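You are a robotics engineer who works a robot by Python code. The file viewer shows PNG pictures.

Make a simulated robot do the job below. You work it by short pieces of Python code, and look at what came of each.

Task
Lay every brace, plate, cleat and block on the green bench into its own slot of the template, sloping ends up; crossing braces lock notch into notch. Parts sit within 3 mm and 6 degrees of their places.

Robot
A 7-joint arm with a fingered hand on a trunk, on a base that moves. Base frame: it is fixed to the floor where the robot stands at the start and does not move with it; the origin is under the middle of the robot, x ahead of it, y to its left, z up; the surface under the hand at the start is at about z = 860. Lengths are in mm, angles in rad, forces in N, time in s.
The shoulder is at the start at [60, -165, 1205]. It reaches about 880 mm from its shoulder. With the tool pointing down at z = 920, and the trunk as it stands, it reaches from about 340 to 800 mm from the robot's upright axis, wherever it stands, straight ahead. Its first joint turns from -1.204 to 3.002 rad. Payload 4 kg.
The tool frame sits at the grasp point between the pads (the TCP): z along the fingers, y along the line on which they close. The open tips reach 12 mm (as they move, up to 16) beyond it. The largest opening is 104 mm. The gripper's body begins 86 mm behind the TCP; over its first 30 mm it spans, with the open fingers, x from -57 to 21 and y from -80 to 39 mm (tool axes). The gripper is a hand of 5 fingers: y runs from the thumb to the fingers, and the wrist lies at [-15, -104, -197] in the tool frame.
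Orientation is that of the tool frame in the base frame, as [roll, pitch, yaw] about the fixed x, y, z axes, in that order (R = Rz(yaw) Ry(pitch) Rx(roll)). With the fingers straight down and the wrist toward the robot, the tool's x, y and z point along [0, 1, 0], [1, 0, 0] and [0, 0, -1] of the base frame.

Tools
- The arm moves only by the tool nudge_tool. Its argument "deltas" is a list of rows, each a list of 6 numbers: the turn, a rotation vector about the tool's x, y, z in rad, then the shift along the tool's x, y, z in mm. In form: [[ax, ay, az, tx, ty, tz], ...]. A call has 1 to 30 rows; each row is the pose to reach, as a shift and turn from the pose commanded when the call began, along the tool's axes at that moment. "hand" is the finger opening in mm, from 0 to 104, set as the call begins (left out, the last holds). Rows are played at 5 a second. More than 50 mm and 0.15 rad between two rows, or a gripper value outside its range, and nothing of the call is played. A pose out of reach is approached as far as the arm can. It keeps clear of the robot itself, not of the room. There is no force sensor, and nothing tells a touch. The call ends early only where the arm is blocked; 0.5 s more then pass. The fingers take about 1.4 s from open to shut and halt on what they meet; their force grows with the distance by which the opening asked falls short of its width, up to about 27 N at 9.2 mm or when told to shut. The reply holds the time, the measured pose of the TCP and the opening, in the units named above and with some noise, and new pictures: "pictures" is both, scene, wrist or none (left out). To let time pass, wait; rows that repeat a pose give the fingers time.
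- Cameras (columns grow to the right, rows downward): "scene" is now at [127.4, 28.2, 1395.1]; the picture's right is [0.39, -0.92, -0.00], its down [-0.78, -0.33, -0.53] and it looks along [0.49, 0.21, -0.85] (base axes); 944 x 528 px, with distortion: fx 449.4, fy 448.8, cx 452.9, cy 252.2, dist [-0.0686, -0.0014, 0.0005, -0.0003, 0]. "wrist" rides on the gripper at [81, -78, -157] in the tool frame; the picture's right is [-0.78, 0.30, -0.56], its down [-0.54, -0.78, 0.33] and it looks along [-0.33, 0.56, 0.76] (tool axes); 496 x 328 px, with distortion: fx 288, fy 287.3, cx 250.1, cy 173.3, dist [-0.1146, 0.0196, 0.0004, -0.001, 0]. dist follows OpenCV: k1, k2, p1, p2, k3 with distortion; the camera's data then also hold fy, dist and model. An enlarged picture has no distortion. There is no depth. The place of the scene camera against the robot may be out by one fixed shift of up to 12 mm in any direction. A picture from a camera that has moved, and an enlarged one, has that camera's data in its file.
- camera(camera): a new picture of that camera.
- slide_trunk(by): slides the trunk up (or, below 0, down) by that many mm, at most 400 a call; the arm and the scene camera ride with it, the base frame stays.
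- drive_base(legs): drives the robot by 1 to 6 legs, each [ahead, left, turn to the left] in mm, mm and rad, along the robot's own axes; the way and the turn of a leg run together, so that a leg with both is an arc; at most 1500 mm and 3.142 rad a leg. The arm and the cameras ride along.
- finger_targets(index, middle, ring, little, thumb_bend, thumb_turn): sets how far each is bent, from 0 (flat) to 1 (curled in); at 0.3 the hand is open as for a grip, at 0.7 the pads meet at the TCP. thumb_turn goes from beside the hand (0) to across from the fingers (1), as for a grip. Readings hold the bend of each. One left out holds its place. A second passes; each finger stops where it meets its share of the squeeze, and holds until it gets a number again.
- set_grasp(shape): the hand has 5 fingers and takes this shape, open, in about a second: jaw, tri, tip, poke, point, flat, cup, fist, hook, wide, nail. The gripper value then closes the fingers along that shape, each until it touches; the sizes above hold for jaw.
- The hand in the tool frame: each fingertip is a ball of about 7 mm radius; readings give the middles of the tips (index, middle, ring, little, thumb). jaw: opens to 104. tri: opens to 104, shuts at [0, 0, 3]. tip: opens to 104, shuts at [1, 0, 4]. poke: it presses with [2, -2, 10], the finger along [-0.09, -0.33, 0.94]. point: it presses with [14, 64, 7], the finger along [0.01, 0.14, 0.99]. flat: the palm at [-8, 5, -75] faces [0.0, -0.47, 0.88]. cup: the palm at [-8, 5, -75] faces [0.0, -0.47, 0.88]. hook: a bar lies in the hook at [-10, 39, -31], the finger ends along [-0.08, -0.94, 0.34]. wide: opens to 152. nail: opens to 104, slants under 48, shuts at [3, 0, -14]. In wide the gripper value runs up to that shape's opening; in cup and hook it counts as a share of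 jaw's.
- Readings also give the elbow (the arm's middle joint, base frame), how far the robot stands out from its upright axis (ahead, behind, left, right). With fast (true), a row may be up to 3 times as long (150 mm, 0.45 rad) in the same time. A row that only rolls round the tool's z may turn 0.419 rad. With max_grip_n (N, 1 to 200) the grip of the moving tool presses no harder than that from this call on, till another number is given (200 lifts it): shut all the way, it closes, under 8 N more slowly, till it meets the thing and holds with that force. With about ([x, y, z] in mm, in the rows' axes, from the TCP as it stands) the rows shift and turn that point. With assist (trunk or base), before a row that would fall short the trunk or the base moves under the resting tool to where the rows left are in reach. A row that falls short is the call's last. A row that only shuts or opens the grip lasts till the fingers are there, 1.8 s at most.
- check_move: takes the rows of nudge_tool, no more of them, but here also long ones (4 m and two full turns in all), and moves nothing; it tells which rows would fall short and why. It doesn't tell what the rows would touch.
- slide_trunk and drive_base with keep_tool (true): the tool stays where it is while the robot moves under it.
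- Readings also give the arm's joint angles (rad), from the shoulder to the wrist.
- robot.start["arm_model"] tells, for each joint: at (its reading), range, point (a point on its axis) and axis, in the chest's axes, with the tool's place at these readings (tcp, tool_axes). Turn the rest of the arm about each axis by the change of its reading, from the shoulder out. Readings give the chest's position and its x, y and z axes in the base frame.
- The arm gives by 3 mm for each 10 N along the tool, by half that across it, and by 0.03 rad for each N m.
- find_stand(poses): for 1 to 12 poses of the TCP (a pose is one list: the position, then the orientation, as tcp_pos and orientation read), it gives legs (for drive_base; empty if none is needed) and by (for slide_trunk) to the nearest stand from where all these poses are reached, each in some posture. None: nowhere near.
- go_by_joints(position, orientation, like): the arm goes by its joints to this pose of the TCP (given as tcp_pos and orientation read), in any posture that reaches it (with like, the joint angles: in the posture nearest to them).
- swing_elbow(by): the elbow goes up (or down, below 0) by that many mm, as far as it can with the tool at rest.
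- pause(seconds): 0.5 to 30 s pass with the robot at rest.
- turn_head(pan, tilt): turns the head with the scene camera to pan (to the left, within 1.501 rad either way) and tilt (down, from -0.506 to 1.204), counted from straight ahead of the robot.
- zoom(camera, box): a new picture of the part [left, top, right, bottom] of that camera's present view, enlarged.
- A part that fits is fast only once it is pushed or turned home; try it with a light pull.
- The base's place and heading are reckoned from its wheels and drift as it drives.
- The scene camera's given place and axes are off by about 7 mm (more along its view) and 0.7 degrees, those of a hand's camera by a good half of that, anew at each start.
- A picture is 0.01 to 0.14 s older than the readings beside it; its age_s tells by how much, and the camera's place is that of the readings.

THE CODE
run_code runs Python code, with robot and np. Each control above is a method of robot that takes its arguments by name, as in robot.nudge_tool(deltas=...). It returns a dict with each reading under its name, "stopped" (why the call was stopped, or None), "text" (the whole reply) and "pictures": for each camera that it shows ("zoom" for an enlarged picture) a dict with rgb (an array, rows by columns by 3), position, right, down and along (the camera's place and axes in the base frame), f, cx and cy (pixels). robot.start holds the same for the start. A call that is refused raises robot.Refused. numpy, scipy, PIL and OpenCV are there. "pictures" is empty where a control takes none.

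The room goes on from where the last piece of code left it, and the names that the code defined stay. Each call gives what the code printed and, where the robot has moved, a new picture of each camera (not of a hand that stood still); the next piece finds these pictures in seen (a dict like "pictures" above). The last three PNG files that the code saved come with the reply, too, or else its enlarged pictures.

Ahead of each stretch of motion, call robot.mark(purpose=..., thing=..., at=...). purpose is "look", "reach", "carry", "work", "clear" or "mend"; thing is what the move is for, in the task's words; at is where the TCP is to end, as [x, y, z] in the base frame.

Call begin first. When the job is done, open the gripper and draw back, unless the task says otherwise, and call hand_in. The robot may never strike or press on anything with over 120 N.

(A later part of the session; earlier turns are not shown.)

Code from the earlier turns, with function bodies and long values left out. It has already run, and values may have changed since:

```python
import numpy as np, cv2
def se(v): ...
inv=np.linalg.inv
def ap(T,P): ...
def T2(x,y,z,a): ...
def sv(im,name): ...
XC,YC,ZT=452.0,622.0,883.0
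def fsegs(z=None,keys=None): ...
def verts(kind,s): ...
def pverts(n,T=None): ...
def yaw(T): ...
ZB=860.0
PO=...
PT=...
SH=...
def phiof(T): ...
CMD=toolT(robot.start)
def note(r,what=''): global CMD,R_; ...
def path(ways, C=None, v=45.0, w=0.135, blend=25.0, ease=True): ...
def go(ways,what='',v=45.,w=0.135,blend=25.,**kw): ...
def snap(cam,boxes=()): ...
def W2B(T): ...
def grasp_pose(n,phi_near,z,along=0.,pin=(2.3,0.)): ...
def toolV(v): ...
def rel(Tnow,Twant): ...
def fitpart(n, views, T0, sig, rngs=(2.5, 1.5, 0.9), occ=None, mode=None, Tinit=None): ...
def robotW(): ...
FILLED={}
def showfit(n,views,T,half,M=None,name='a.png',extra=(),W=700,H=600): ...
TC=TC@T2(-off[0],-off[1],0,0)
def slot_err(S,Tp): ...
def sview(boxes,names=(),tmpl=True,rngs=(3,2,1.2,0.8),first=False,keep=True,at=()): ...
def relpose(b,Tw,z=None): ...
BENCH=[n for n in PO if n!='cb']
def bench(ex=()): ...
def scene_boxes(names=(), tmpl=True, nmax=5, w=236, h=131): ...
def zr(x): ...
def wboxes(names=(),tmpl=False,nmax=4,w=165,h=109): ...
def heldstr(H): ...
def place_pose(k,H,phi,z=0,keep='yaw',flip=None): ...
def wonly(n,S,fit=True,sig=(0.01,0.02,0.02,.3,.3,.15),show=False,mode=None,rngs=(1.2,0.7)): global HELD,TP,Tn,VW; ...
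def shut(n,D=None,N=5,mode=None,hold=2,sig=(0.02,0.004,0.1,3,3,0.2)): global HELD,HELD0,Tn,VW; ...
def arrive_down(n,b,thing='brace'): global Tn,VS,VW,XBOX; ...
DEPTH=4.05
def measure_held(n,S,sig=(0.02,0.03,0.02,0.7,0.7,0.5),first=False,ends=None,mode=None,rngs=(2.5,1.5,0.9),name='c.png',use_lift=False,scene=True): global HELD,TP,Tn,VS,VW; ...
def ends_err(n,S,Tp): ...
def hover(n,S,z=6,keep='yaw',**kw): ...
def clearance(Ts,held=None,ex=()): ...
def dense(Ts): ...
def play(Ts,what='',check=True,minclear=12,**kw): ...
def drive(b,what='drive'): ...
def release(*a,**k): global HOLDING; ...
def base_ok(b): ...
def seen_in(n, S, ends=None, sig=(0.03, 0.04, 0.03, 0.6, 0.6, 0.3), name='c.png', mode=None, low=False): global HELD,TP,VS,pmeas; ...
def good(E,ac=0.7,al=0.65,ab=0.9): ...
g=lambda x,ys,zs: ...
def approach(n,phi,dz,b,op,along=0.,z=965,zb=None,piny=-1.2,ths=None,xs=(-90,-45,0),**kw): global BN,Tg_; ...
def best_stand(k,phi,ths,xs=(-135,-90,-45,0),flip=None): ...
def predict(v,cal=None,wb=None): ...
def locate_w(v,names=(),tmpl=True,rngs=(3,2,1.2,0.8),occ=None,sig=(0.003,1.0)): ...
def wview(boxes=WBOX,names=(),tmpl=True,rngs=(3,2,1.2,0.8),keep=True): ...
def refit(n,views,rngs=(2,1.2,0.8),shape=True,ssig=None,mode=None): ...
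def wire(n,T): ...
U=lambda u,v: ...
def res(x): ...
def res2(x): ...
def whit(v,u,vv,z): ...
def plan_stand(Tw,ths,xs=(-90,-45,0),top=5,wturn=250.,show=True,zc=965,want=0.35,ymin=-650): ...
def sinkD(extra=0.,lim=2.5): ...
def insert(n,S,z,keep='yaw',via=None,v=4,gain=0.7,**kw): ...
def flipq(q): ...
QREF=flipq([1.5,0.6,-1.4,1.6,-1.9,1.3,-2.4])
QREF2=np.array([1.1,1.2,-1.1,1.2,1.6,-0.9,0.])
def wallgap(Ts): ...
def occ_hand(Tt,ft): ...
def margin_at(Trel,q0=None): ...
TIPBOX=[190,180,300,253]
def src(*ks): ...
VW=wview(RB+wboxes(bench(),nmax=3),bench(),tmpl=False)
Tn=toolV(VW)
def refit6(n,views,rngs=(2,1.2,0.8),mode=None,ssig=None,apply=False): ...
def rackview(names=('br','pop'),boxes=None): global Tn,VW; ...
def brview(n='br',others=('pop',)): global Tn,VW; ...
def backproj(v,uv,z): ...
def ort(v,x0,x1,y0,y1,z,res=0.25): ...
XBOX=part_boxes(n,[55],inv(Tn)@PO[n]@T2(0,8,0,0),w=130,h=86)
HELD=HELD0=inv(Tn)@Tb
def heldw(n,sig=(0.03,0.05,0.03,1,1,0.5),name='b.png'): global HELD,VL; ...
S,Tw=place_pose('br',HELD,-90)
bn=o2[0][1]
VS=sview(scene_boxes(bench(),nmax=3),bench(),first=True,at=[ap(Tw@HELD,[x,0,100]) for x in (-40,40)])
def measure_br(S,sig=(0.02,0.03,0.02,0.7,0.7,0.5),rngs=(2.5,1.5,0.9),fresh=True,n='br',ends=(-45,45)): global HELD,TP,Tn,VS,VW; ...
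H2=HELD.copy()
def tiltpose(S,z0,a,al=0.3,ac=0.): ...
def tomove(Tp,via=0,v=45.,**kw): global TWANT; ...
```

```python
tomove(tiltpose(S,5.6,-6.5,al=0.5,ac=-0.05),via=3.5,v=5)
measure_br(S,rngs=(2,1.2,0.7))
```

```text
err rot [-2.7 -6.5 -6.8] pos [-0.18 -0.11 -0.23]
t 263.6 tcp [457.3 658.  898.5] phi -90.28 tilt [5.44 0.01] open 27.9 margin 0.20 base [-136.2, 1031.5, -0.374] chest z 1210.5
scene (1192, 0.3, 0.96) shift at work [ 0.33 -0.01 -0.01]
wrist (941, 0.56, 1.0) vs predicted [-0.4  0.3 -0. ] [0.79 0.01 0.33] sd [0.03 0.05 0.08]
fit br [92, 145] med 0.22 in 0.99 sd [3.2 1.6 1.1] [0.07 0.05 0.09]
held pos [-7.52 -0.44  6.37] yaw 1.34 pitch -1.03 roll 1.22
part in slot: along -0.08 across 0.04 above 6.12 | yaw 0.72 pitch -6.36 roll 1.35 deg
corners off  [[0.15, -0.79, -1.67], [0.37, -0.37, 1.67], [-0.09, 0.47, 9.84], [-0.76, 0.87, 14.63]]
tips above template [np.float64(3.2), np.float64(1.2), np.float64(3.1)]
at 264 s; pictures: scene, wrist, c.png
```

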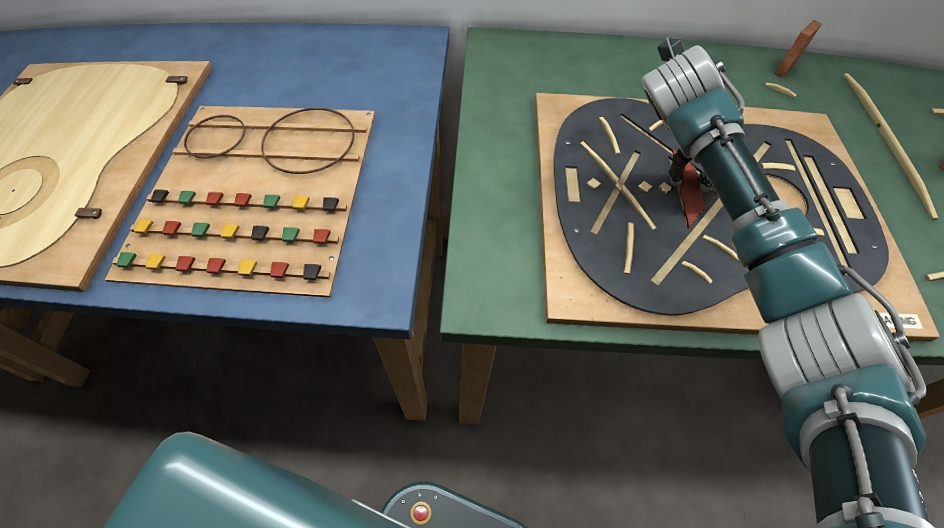

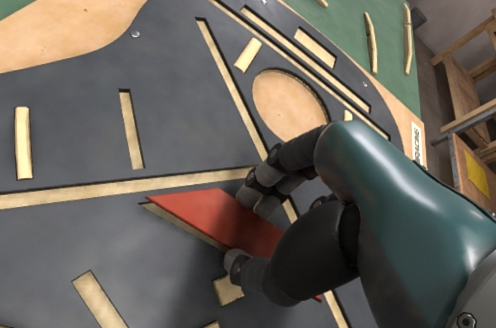

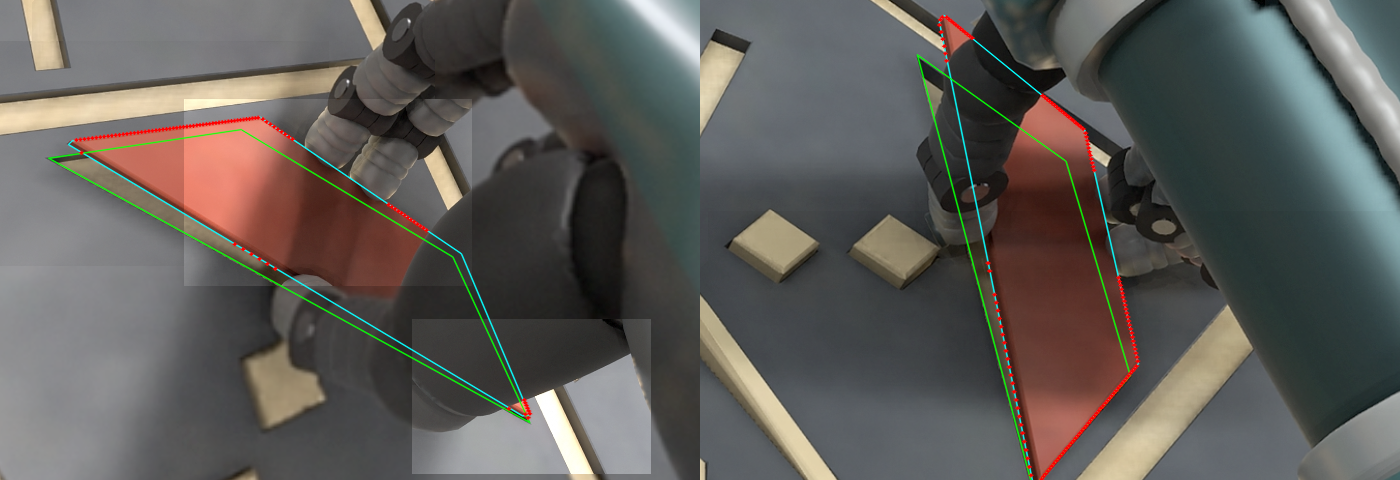

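```python
r=robot.zoom(camera='scene',box=[625,150,765,228]);sv(r['pictures']['zoom']['rgb'],'a.png')
print(R_['fingertips'],ap(Tn,R_['fingertips'][4]),'c1 corner',pverts('ca')[1])
```

```text
[[8.2, 20.4, 3.8], [-8.0, 19.5, 4.3], [-24.7, -6.4, -61.7], [-36.0, -6.1, -67.6], [-0.3, -23.5, 3.0]] [463.8  718.26 893.4 ] c1 corner [457.86 720.67 886.28]
at 264 s; pictures: a.png
```

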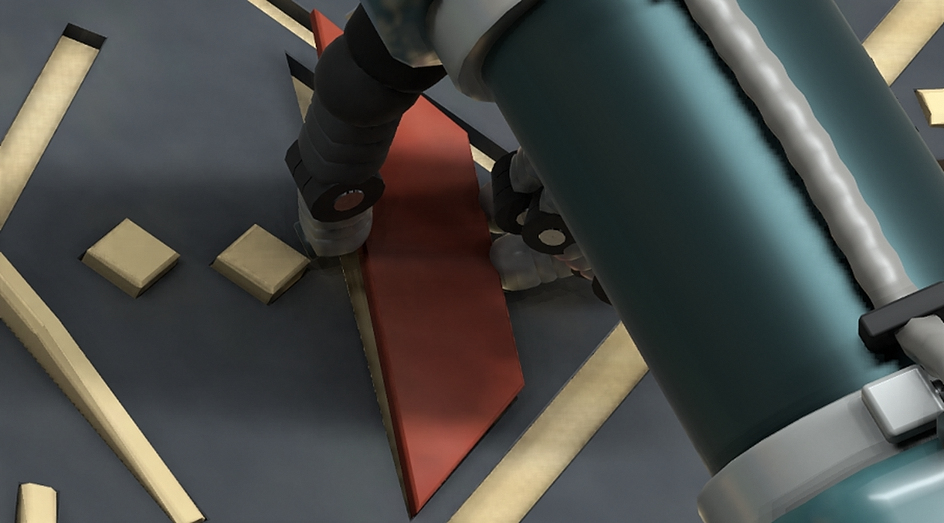

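```python
D=S@T2(0.35,-0.1,-0.2,np.radians(-0.55))@inv(S)
play([rel(Tn,D@Tn)],'shift br')
measure_br(S,rngs=(2,1.2,0.7))
```

```text
err rot [-1.8  0.  -4.6] pos [-0.55  0.23  0.15]
t 264.0 tcp [457.1 657.6 898.1] phi -90.58 tilt [ 5.43 -0.15] open 28.2 margin 0.20 base [-136.1, 1031.5, -0.374] chest z 1210.5
scene (1193, 0.29, 0.96) shift at work [ 0.45 -0.01 -0.1 ]
wrist (944, 0.58, 1.0) vs predicted [-1.5 -1.8 -2.5] [ 0.53 -0.3  -0.31] sd [0.03 0.05 0.07]
fit br [92, 145] med 0.20 in 0.99 sd [3.2 1.5 1.1] [0.07 0.04 0.09]
held pos [-7.55 -0.67  6.19] yaw 1.38 pitch -0.57 roll 0.83
part in slot: along -0.22 across -0.17 above 5.89 | yaw 0.47 pitch -5.94 roll 0.89 deg
corners off  [[0.03, -0.72, -1.48], [0.12, -0.44, 1.84], [-0.28, 0.11, 9.46], [-0.76, 0.38, 13.73]]
tips above template [np.float64(2.8), np.float64(1.0), np.float64(2.7)]
at 264 s; pictures: scene, wrist, c.png
```

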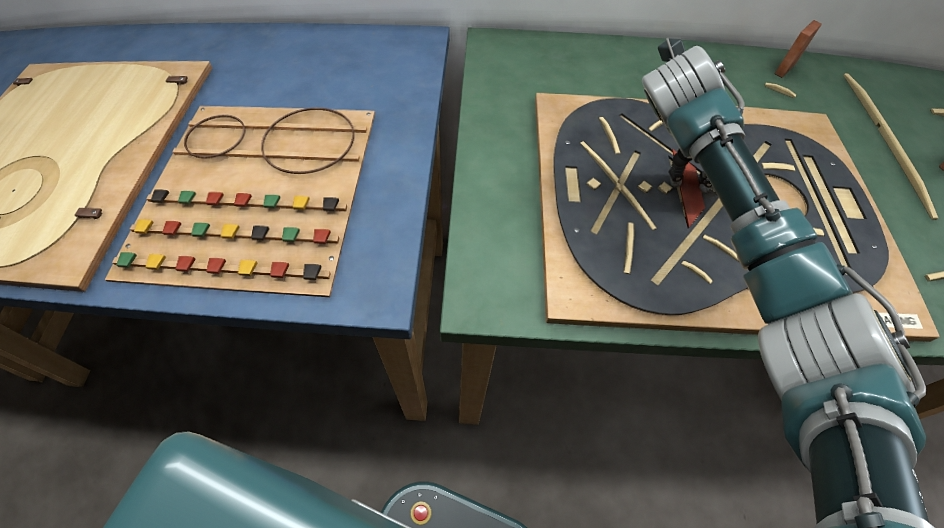

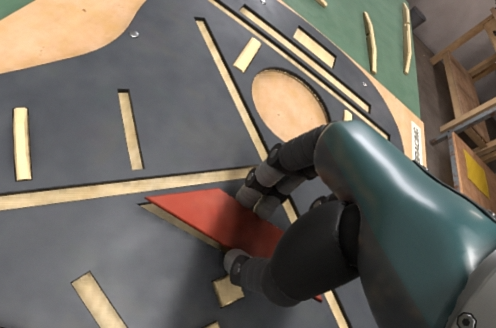

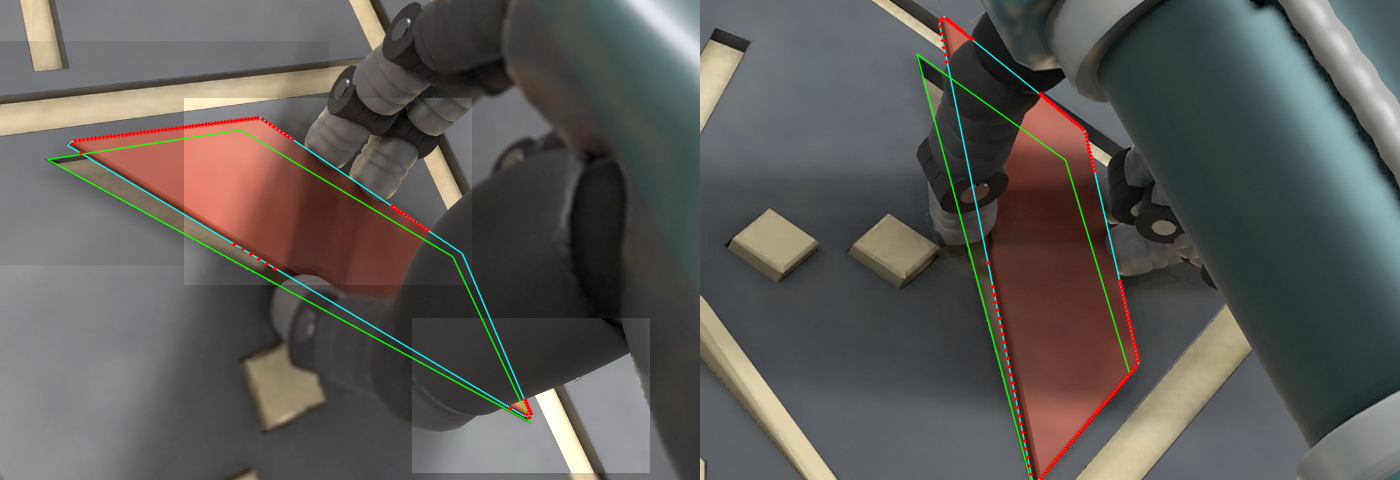

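```python
HOLDING=None
robot.mark(purpose='clear',thing='bridge plate',at=zr(CMD[:3,3]+[0,0,85]))
play([CMD],'open br',hand=35)
FILLED['br']='br';PO['br']=S@T2(0,0,-DEPTH,0)
r=robot.zoom(camera='scene',box=[625,150,765,228]);sv(r['pictures']['zoom']['rgb'],'a.png')
VW=VWp=wview(wboxes(bench(),True,nmax=3)+[TIPBOX]+XBOX+[[280,265,363,320]],bench());Tn=toolV(VW)
showfit('br',[VW],PO['br'],90,W=900,H=600,name='b.png',extra=[(fsegs(keys=['br']),(0,255,0))])
```

```text
err rot [ 1.6 -2.   4. ] pos [-0.98  0.01 -0.29]
t 265.3 tcp [456.1 657.6 898.3] phi -90.80 tilt [ 5.32 -0.05] open 34.1 margin 0.20 base [-136.2, 1031.5, -0.374] chest z 1210.5
wrist (936, 0.57, 0.99) vs predicted [-0.7  0.5  0.8] [-0.47  0.79 -0.8 ] sd [0.03 0.05 0.08]
at 265 s; pictures: scene, wrist, a.png, b.png
```

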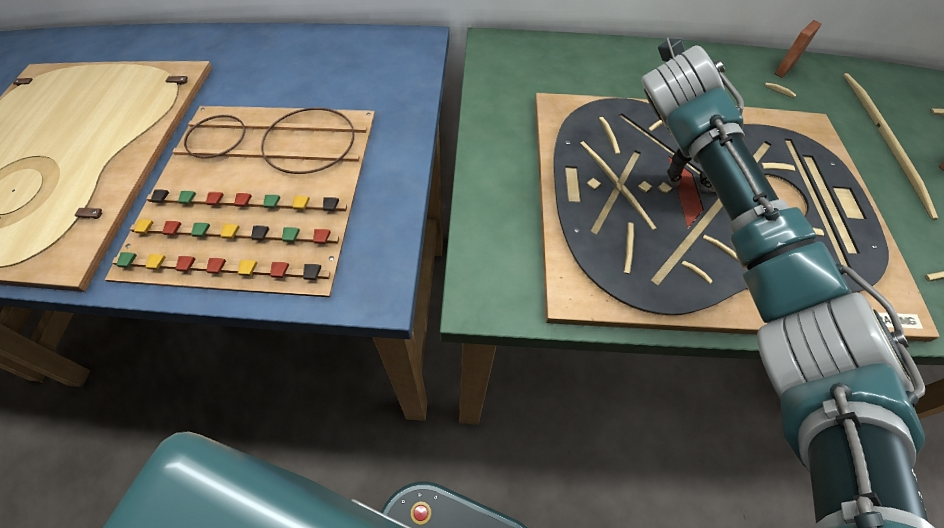

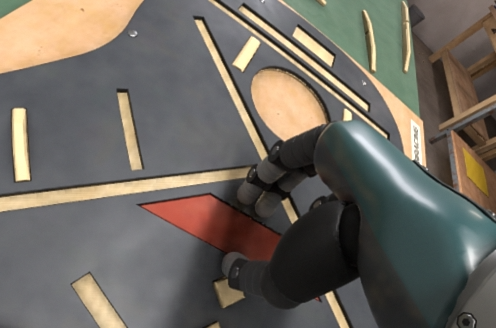

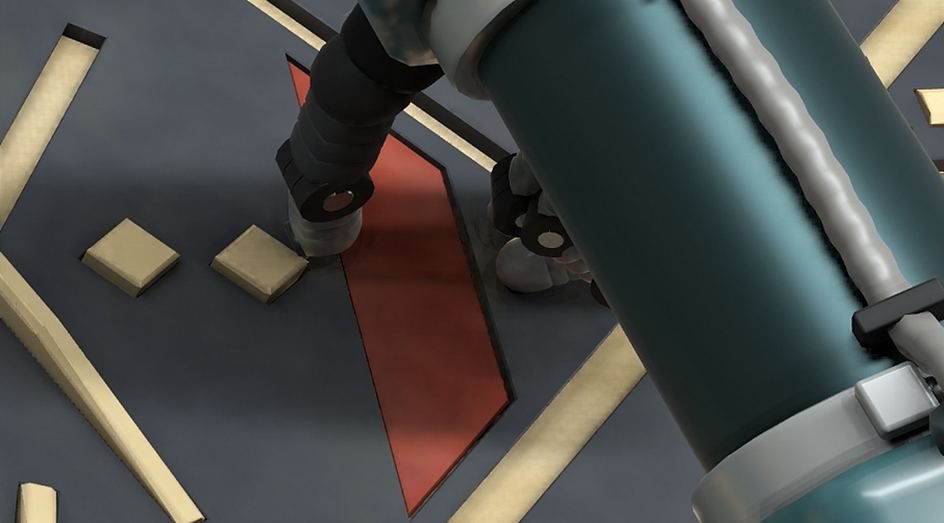

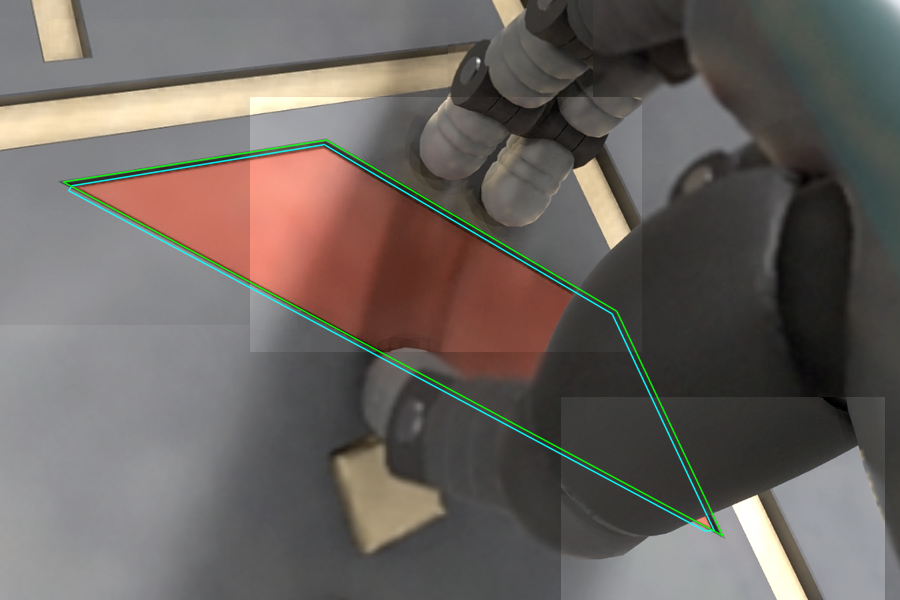

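```python
print({k:(PT[k],SH[PT[k]][1]) for k in ('xl','xu','XL','XU','tr','f1a')})
v=sview(scene_boxes(bench(),nmax=2),bench(),at=[[458,804,888]])
ims=[]
for z in (ZT+8,ZT+2):
    im=np.asarray(v.ortho(438,478,784,824,z,sc=15.0)).astype(np.uint8).copy();ims.append(im)
sv(np.concatenate(ims,1),'a.png')
r=robot.zoom(camera='scene',box=[590,170,654,206]);sv(r['pictures']['zoom']['rgb'],'b.png')
```

```text
{'xl': ('xl', array([194.68,   6.95,  11.95,   4.98,  58.41,   1.48,   2.5 ])), 'xu': ('xu', array([194.68,   9.36,  11.87,   5.12,  58.94,   1.89,   2.42])), 'XL': ('XL', array([389.45,   8.4 ,  14.75,   5.  ,  70.18,   1.79,   3.08])), 'XU': ('XU', array([389.53,  11.  ,  14.85,   4.94,  70.04,   2.14,   3.16])), 'tr': ('tr', array([275.79,  12.92,  15.89,   4.56,  69.72,   2.46,   3.44])), 'f1a': ('f1', array([61.89,  7.06, 10.05,  4.93, 18.63,  1.44,  2.27]))}
scene (1162, 0.25, 0.96) shift at work [0.1  0.19 0.41]
at 265 s; pictures: a.png, b.png
```

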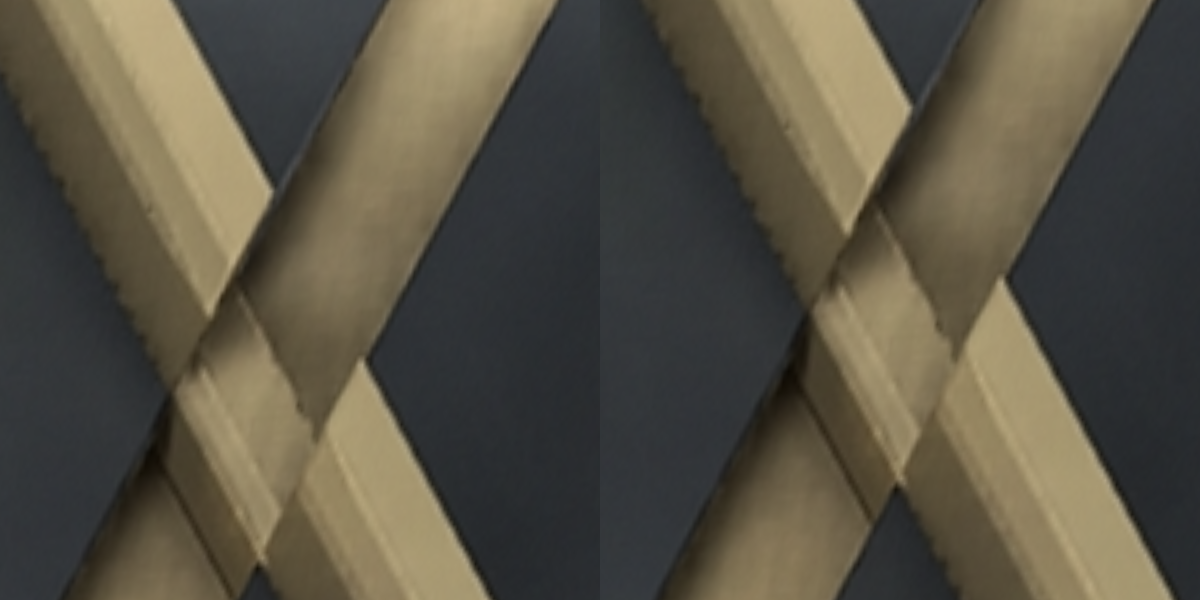

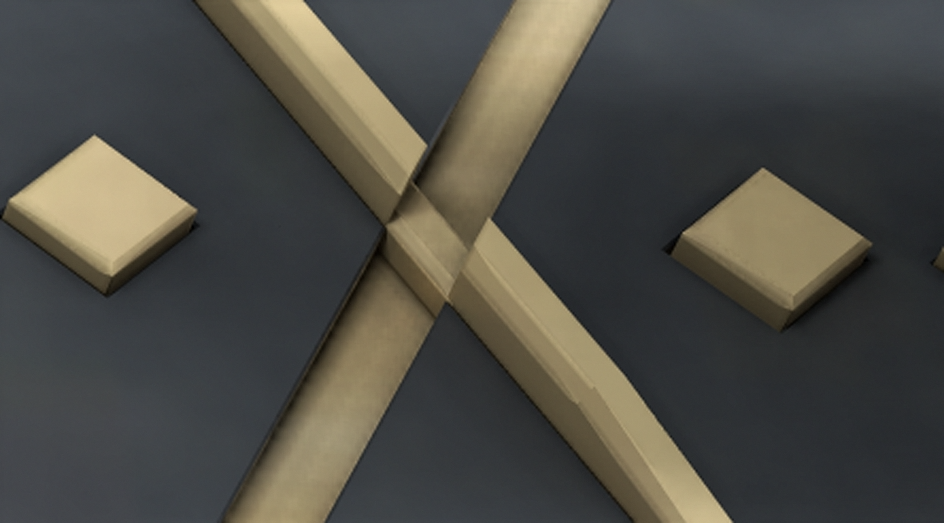

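```python
Tg_=grasp_pose('xu',10,ZB+11.6,along=-19,pin=(0,0));print(Tg_[:3,3],np.degrees(phiof(Tg_)),robotW())
o=plan_stand(Tg_,[-20,-10,0,10,20],xs=(-135,-90,-45,0),top=10,wturn=150,want=0.4)
Hn=inv(Tg_)@PO['xu'];S_,Tw_=place_pose('xb',Hn,62);print(Tw_[:3,3],np.degrees(phiof(Tw_)),'short arm',np.degrees(yaw(S_)))
o2=plan_stand(Tw_,[-10,0,10,20,30],xs=(-135,-90,-45,0),top=10,wturn=150,want=0.4)
```

```text
[350.37 242.33 869.78] 10.272694616862461 [-144.51 1041.96   -0.33]
202 [-135.    842.33] -20 [ 661.31 -397.81   30.27] 0.84
209 [-90.   842.33] -20 [ 619.03 -413.2    30.27] 0.94
224 [-135.    842.33] -10 [ 582.19 -506.6    20.27] 0.91
231 [-90.   842.33] -10 [ 537.87 -514.41   20.27] 0.83
247 [-45.   842.33] -10 [ 493.56 -522.23   20.27] 0.73
250 [-135.    842.33] 0 [ 485.37 -600.     10.27] 0.77
252 [-135.    792.33] -20 [ 644.21 -350.82   30.27] 0.9
257 [-90.   842.33] 0 [ 440.37 -600.     10.27] 0.53
258 [-90.   792.33] -20 [ 601.93 -366.21   30.27] 0.85
271 [-45.   792.33] -20 [ 559.64 -381.6    30.27] 0.79
[434.44 816.24 894.87] 61.987715485014306 short arm -28.012284514985698
50 [-135.   1066.24] -10 [ 604.2  -147.32   71.99] 0.88
51 [-135.   1016.24] -10 [595.52 -98.08  71.99] 0.93
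76 [-135.   1066.24] 0 [ 569.44 -250.     61.99] 0.93
77 [-135.   1016.24] 0 [ 569.44 -200.     61.99] 0.98
83 [ -90.   1066.24] -10 [ 559.89 -155.13   71.99] 0.93
84 [ -90.   1016.24] -10 [ 551.2  -105.89   71.99] 0.91
99 [-135.   1116.24] -10 [ 612.89 -196.56   71.99] 0.83
100 [-135.    966.24] -10 [586.84 -48.84  71.99] 0.96
102 [-135.   1066.24] 10 [ 517.38 -345.08   51.99] 0.92
103 [-135.   1016.24] 10 [ 526.06 -295.84   51.99] 0.88
at 265 s; pictures: none, as the robot has not moved
```

```python
bn=np.array([-130,870,np.radians(-12)])
for T in (Tg_,Tw_):
    Tr=inv(T2(bn[0],bn[1],0,bn[2]))@T;print(Tr[:2,3],np.degrees(phiof(Tr)),margin_at(Tr,QREF if Tr[1,3]>-350 else QREF2))
BN=bn
robot.mark(purpose='reach',thing='brace',at=zr(W2B(Tg_)[:3,3]))
up=T2(0,0,45,0)@CMD
go([up,relpose(BN,Tg_,975)],'away',hand=None) if False else None
Ts=path([T2(0,0,60,0)@CMD,relpose(BN,Tg_,975)])
play(Ts[:2],'up');Ts2=path([T2(0,0,12,0)@CMD,relpose(BN,Tg_,975)]) if False else None
```

```text
[ 600.38 -514.08] 22.272694616862463 (np.float64(0.7974004830777924), array([ 0.91,  1.05, -0.86,  0.83,  1.75, -0.99, -0.88]))
[563.29  64.76] 73.98771548501429 (np.float64(0.8485323890715298), array([ 1.16,  0.45, -1.32,  1.47,  1.43, -0.99, -0.39]))
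err rot [2.8 7.8 2. ] pos [-0.37 -0.31 -0.58]
t 266.5 tcp [451.3 651.5 954.6] phi -89.87 tilt [5.72 0.16] open 33.7 margin 0.10 base [-136.2, 1031.5, -0.374] chest z 1210.2
at 266 s; pictures: scene, wrist
```

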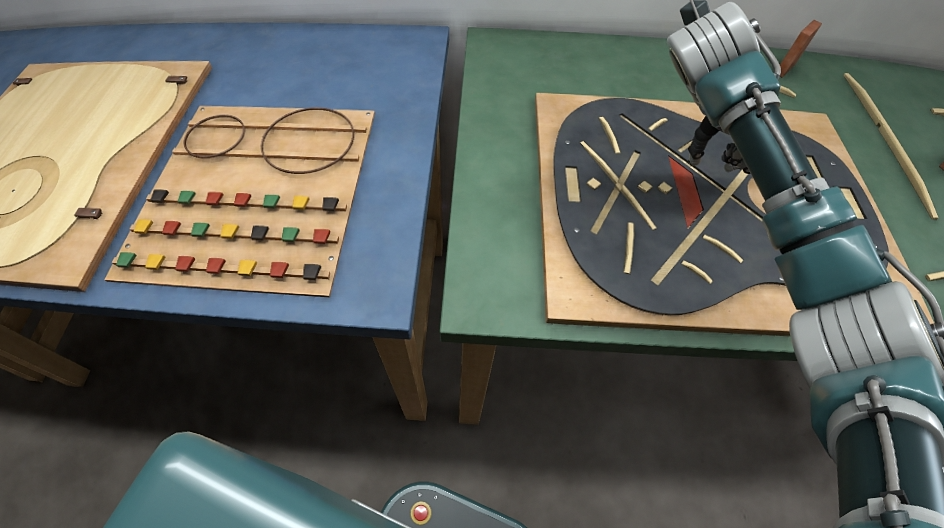

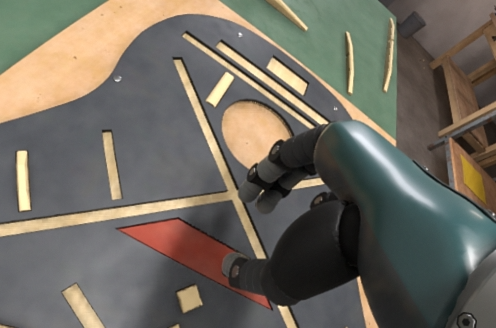

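```python
go([relpose(BN,Tg_,975)],'away',hand=18)
v=sview(scene_boxes(bench(),nmax=2),bench(),at=[[458,695,883]])
showfit('br',[v],PO['br'],95,W=900,H=500,name='c.png',extra=[(fsegs(keys=['br']),(0,255,0))])
arrive_down('xu',BN);print(R_['fingertips'])
```

```text
err rot [-1.6  0.  -0.5] pos [0.18 0.34 1.  ]
t 269.6 tcp [235.2 333.8 974. ] phi 0.87 tilt [0.09 0.  ] open 19.5 margin 0.79 base [-136.2, 1031.5, -0.374] chest z 1210.0
scene (1452, 0.27, 0.95) shift at work [ 0.28 -0.06 -0.03]
t 271.9 tcp [326.7 214.9 974.7] phi 7.98 tilt [ 0.03 -0.05] open 19.5 margin 0.79 base [-121.5, 862.2, -0.248] chest z 1210.8
want [-130.    870.     -0.21] odo [-122.81  873.41   -0.21]
coarse [ 1. -3. -3.] 11930
scene (1604, 0.18, 0.96) shift at work [-1.09  1.37  0.02]
wrist (308, 0.17, 0.98) vs predicted [1.  0.1 0.9] [ 0.63 -0.67  0.4 ] sd [0.32 0.13 0.55]
err rot [ 1.6 -2.4  1.9] pos [-1.25  0.22 -2.22]
t 273.8 tcp [327.8 211.3 875.2] phi 7.98 tilt [ 0.03 -0.05] open 19.5 margin 0.83 base [-121.5, 861.9, -0.248] chest z 1210.8
wrist (436, 0.13, 0.98) vs predicted [-1.   1.3  0.9] [-0.1  -0.45  0.2 ] sd [0.25 0.17 0.34]
tool vs target rot(deg) [ 0.07 -0.11  0.08] pos [-0.35  0.82 -1.36] tips [8.4, 16.0, 4.0] [-0.2, -17.3, 3.0]
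[[8.4, 16.0, 4.0], [-7.5, 15.3, 3.7], [-25.4, -7.1, -55.7], [-36.3, -7.7, -62.3], [-0.2, -17.3, 3.0]]
at 274 s; pictures: scene, wrist, c.png, a.png
```

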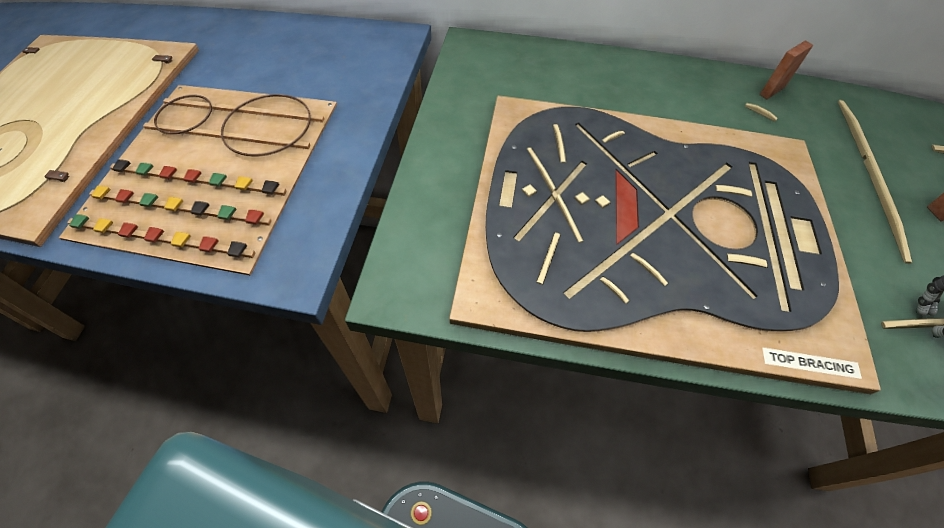

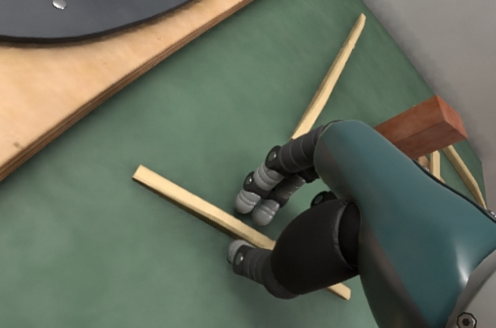

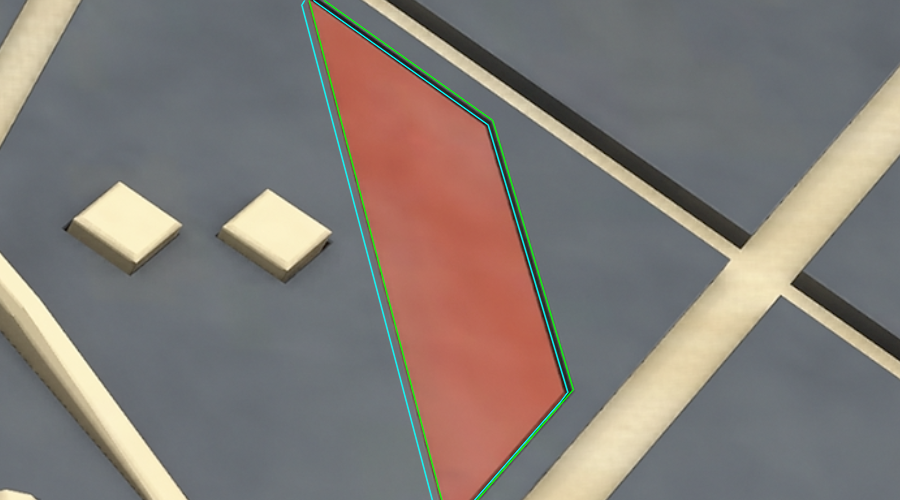

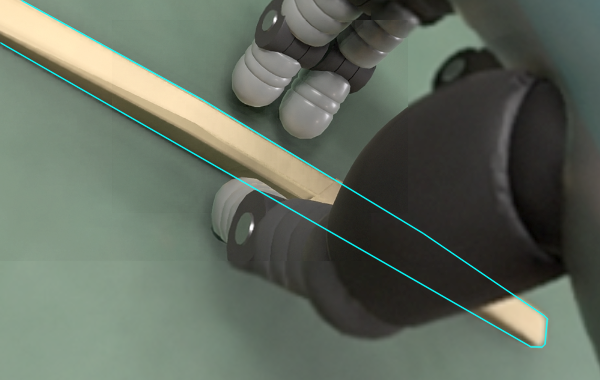

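```python
shut('xu', T2(0.3,-0.3,1.1,0), N=7.5, hold=3);print(R_['fingertips'])
```

```text
err rot [ 0. -0.  1.] pos [ 0.29  0.38 -0.8 ]
t 274.9 tcp [327.8 211.9 874.9] phi 7.92 tilt [ 0.03 -0.05] open 7.2 margin 0.84 base [-121.5, 862.0, -0.248] chest z 1210.8
wrist (362, 0.19, 0.98) vs predicted [-0.6 -0.4  0.1] [-0.83  0.63  1.29] sd [0.28 0.37 0.37]
fit xu [133] med 0.13 in 0.98 sd [12.6  3.   1.7] [0.08 0.12 0.18]
moved rot(deg) [-0.14  0.28  0.04] pos [ 0.11 -2.26 -0.1 ]
held pos [-19.34  -2.03  12.19] yaw -0.13 pitch -0.35 roll 0.11 tips [9.2, 8.1, 3.5] [-0.1, -14.4, 3.0]
[[9.2, 8.1, 3.5], [-8.1, 9.4, 2.5], [-25.4, -7.1, -55.7], [-36.3, -7.7, -62.3], [-0.1, -14.4, 3.0]]
at 275 s; pictures: scene, wrist, a.png
```

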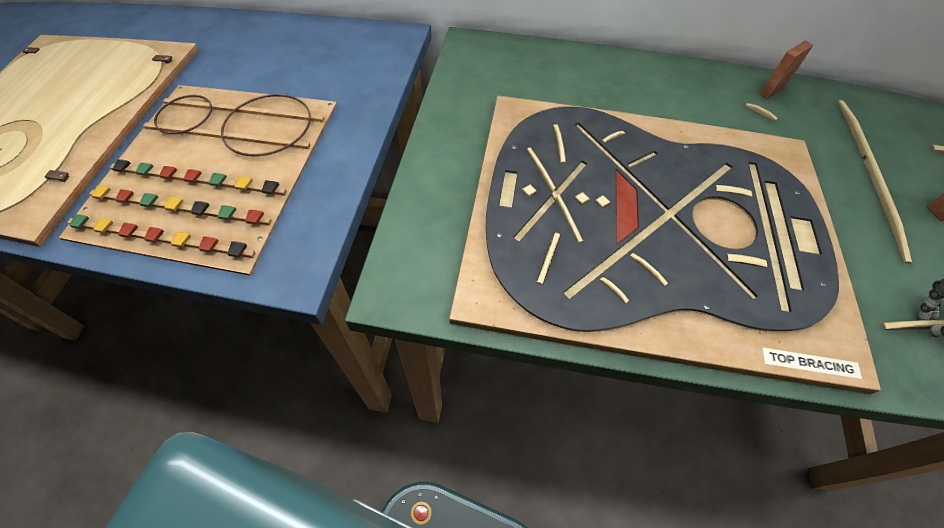

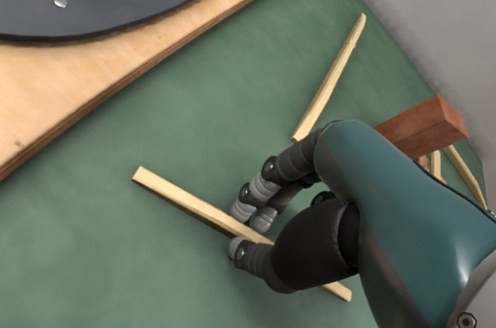

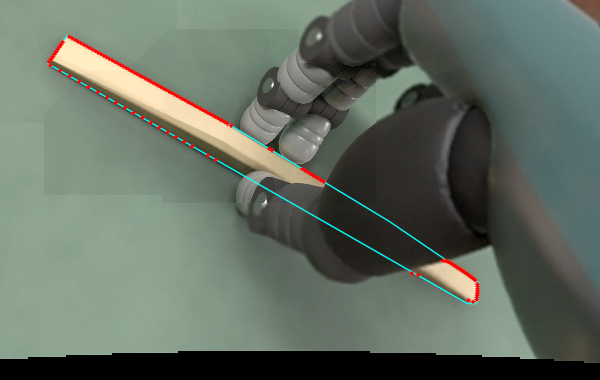

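```python
S,Tw=place_pose('xb',HELD,62);print(np.degrees(yaw(S)),np.degrees(phiof(Tw)))
HOLDING=LASTP='xu'
robot.mark(purpose='carry',thing='brace',at=zr(W2B(Tw)[:3,3]))
play([CMD@T2(0,0,-z,0) for z in (3,9,17,28)],'lift xu')
BENCH.remove('xu');XBOX=XBOX+[[310,260,393,315]]
heldw('xu')
```

```text
-28.012284514985698 61.85284727121393
err rot [-0.  0. -1.] pos [ 0.62 -1.01  0.7 ]
t 276.2 tcp [326.7 212.4 902.2] phi 7.98 tilt [ 0.03 -0.05] open 6.1 margin 0.89 base [-121.5, 861.9, -0.248] chest z 1210.8
fit xu [145] med 0.16 in 0.99 sd [14.3  3.9  2.2] [0.08 0.2  0.37]
held pos [-18.99  -2.28  12.28] yaw 1.67 pitch -2.39 roll 2.94 [9.0, 9.2, 3.9] [-8.2, 8.7, 4.2] [0.5, -11.3, 2.6]
at 276 s; pictures: scene, wrist, b.png
```

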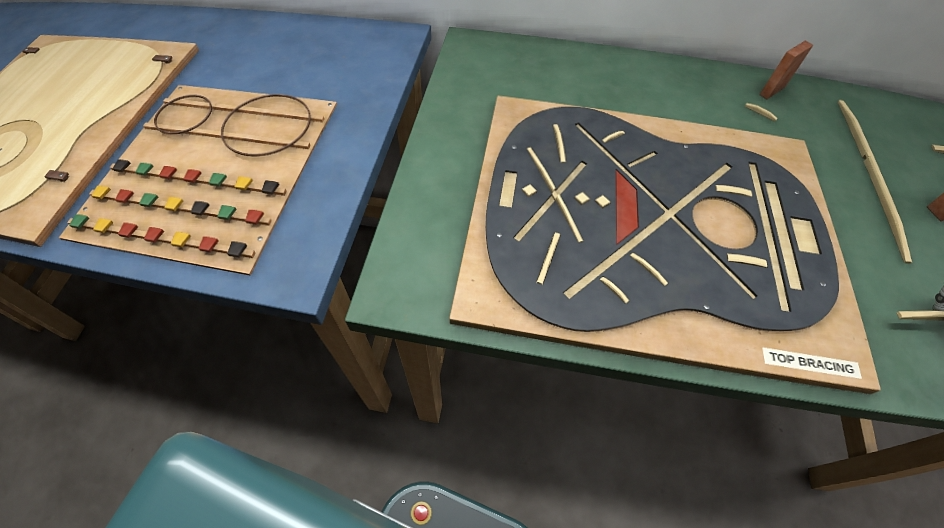

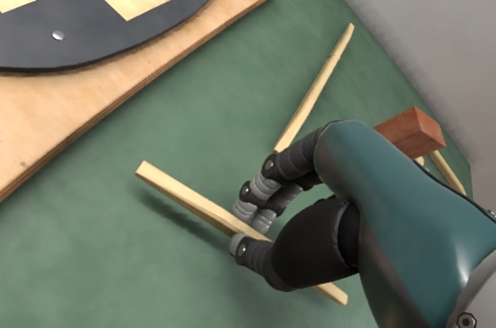

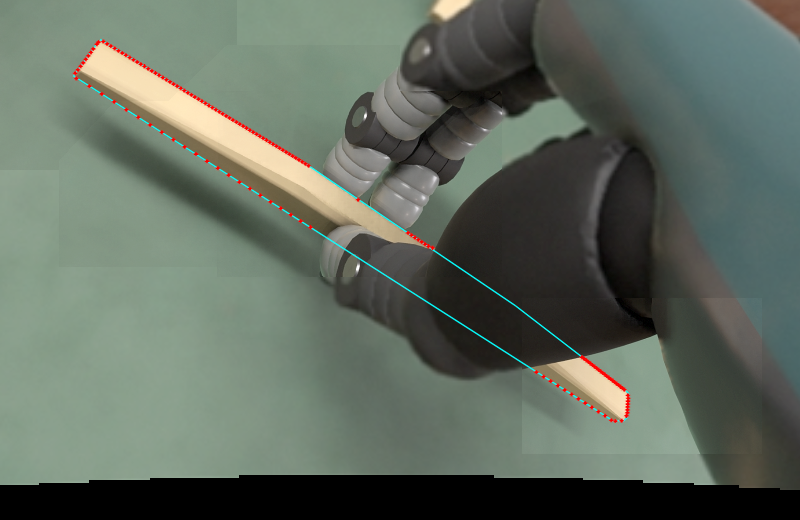

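```python
S,Tw=place_pose('xb',HELD,62)
Tup=T2(0,0,32,0)@Tw
go([CMD@T2(0,0,-45,0),rel(Tn@T2(0,0,-28,0),T2(0,0,20,0)@Tup),rel(Tn@T2(0,0,-28,0),Tup)],'carry xu')
measure_held('xu',S,sig=(0.04,0.03,0.03,0.7,0.7,0.8),rngs=(4,2.5,1.5,0.9));E=ends_err('xu',S,TP);print(R_['fingertips'])
```

```text
err rot [-3.8 -1.5 -1.5] pos [1.48 0.56 0.96]
t 280.3 tcp [432.7 785.1 930.9] phi 61.55 tilt [0.23 0.18] open 6.0 margin 0.75 base [-121.5, 861.9, -0.248] chest z 1211.6
scene (927, 0.23, 0.95) shift at work [-0.2   0.14  0.17]
wrist (145, 0.17, 1.0) vs predicted [-0.   0.3 -0. ] [-0.8  -1.09  0.42] sd [0.11 0.08 0.18]
fit xu [138, 119] med 0.25 in 0.96 sd [10.   0.9  0.6] [0.07 0.07 0.1 ]
held pos [-19.39  -2.26  12.34] yaw 2.14 pitch -1.38 roll 3.77
part in slot: along -1.70 across -1.02 above 33.75 | yaw -0.36 pitch 1.18 roll -3.49 deg
   ends across -0.36 -1.69  above 35.74 31.76  along -1.70
[[8.9, 7.5, 4.5], [-8.9, 8.0, 4.6], [-25.3, -4.4, -64.5], [-37.6, -5.4, -70.1], [0.5, -11.3, 2.6]]
at 280 s; pictures: scene, wrist, c.png
```

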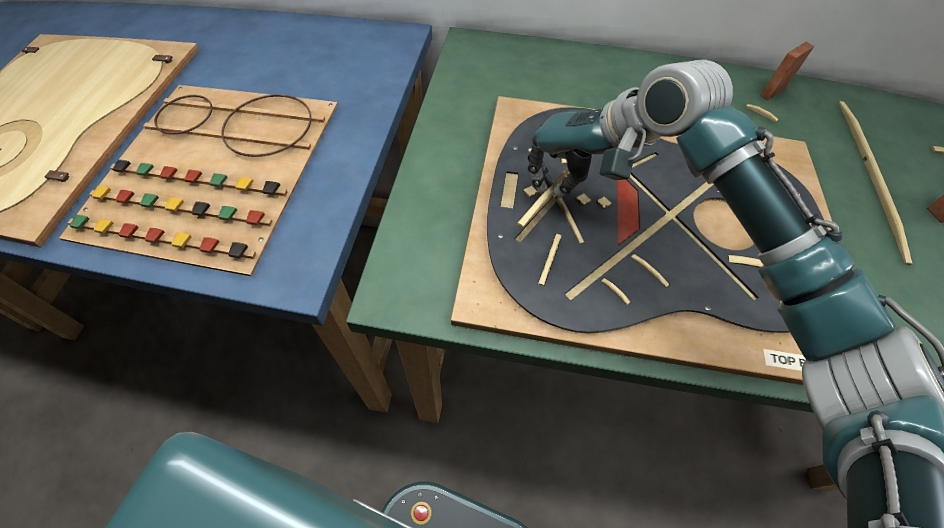

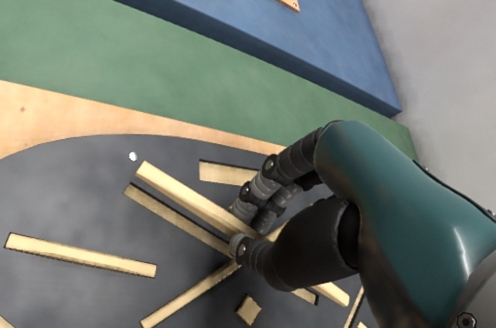

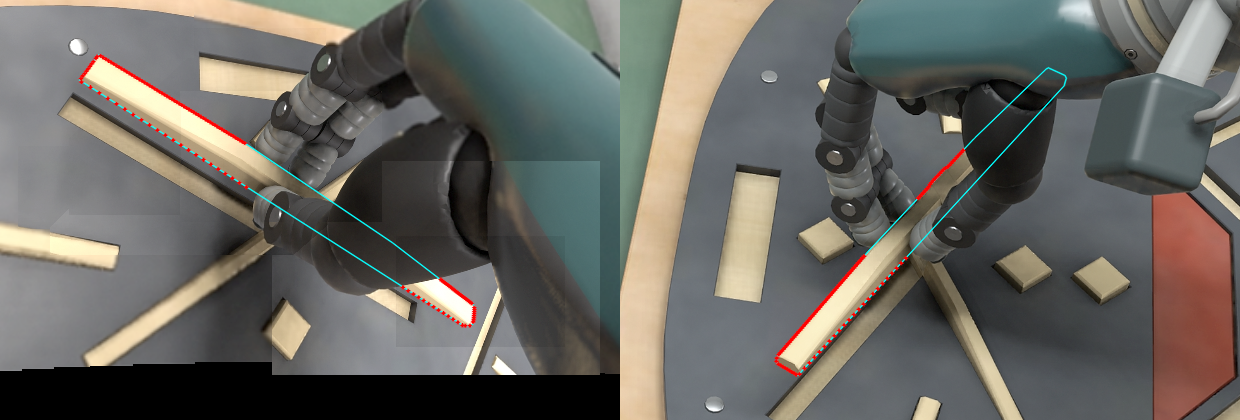

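```python
tomove(tiltpose(S,5.5,1.2,al=0),via=14,v=20)
def meas(n,S,**k):
    measure_held(n,S,sig=(0.02,0.02,0.02,.5,.5,.4),rngs=(2,1.2,0.7),**k);E=ends_err(n,S,TP)
    print('tips above template',[round(float(ap(Tn,R_['fingertips'][i])[2]-7-ZT),1) for i in (0,1,4)]);return E
E=meas('xu',S)
```

```text
err rot [-1.1  3.9 -2.3] pos [-1.01  0.46 -1.54]
t 281.3 tcp [435.3 784.2 904.3] phi 62.01 tilt [1.79 3.37] open 6.0 margin 0.79 base [-121.5, 862.0, -0.248] chest z 1211.6
scene (870, 0.27, 0.94) shift at work [-0.02  0.12  0.12]
wrist (50, 0.39, 0.96) vs predicted [ 0.5 -0.7  1.1] [ 0.43 -0.88  0.09] sd [0.09 0.15 0.32]
fit xu [120, 101] med 0.20 in 0.97 sd [9.1 1.1 0.6] [0.08 0.07 0.1 ]
held pos [-19.42  -2.22  12.41] yaw 2.15 pitch -1.40 roll 3.98
part in slot: along 0.59 across 0.07 above 4.76 | yaw 0.22 pitch 1.25 roll -0.17 deg
   ends across -0.29 0.43  above 6.88 2.64  along 0.59
tips above template [6.2, 6.2, 6.9]
at 281 s; pictures: scene, wrist, c.png
```

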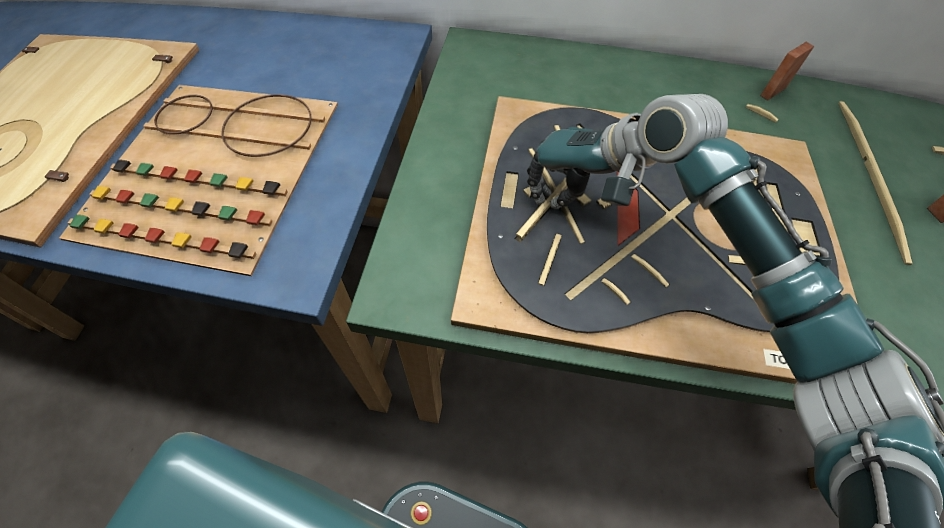

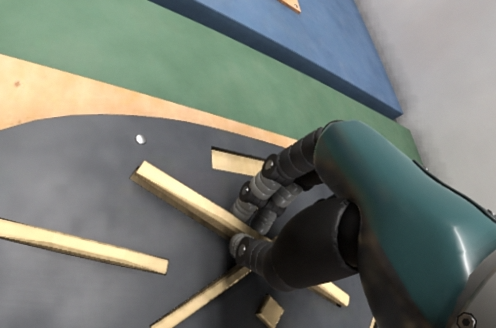

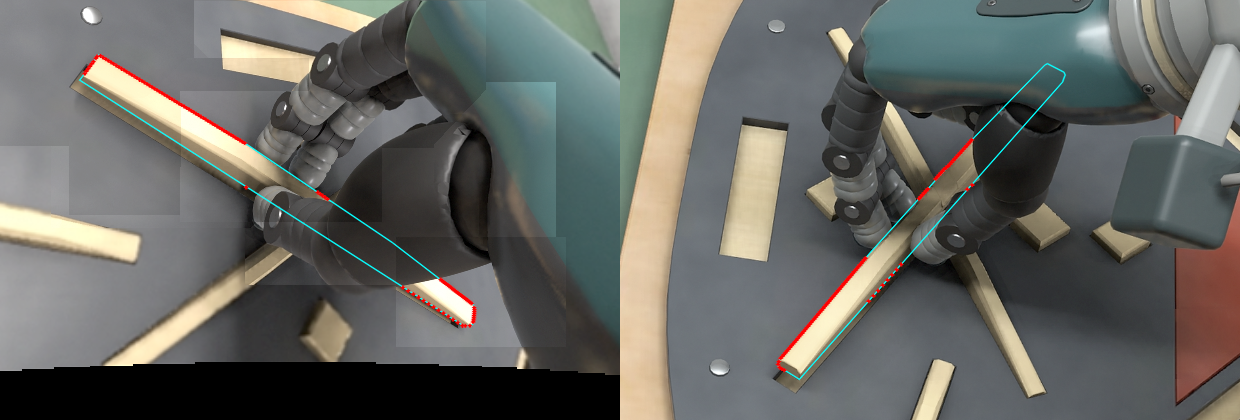

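```python
tomove(tiltpose(S,-1.1,1.25,al=0.1),via=3,v=4)
wonly('xu',S,fit=False);E=seen_in('xu',S);print('tips above template',[round(float(ap(Tn,R_['fingertips'][i])[2]-7-ZT),1) for i in (0,1,4)])
```

```text
err rot [ 1.9 -2.2  4.1] pos [ 0.02 -0.41 -1.19]
t 282.2 tcp [434.6 784.  899.6] phi 61.56 tilt [1.94 3.35] open 6.0 margin 0.79 base [-121.5, 862.0, -0.248] chest z 1211.6
wrist (67, 0.43, 0.93) vs predicted [ 0.1 -0.6  0.5] [ 0.31 -2.05 -0.  ] sd [0.26 0.15 0.36]
rigid: part in slot: along -0.06 across -1.06 above 0.04 | yaw -0.31 pitch 1.28 roll 0.00 deg
scene (881, 0.29, 0.94) shift at work [-0.    0.15  0.03]
fit xu [80, 84] med 0.10 in 0.98 sd [13.1  3.   1.6] [0.59 0.15 0.19]
held pos [-19.47  -1.66  12.47] yaw 1.78 pitch 0.05 roll 3.36
seen part in slot: along -0.03 across -0.50 above 0.02 | yaw -0.04 pitch -0.15 roll 0.67 deg
   ends across -0.42 -0.57  above -0.23 0.27  along -0.03
tips above template [1.6, 1.5, 2.1]
at 282 s; pictures: scene, wrist, c.png
```

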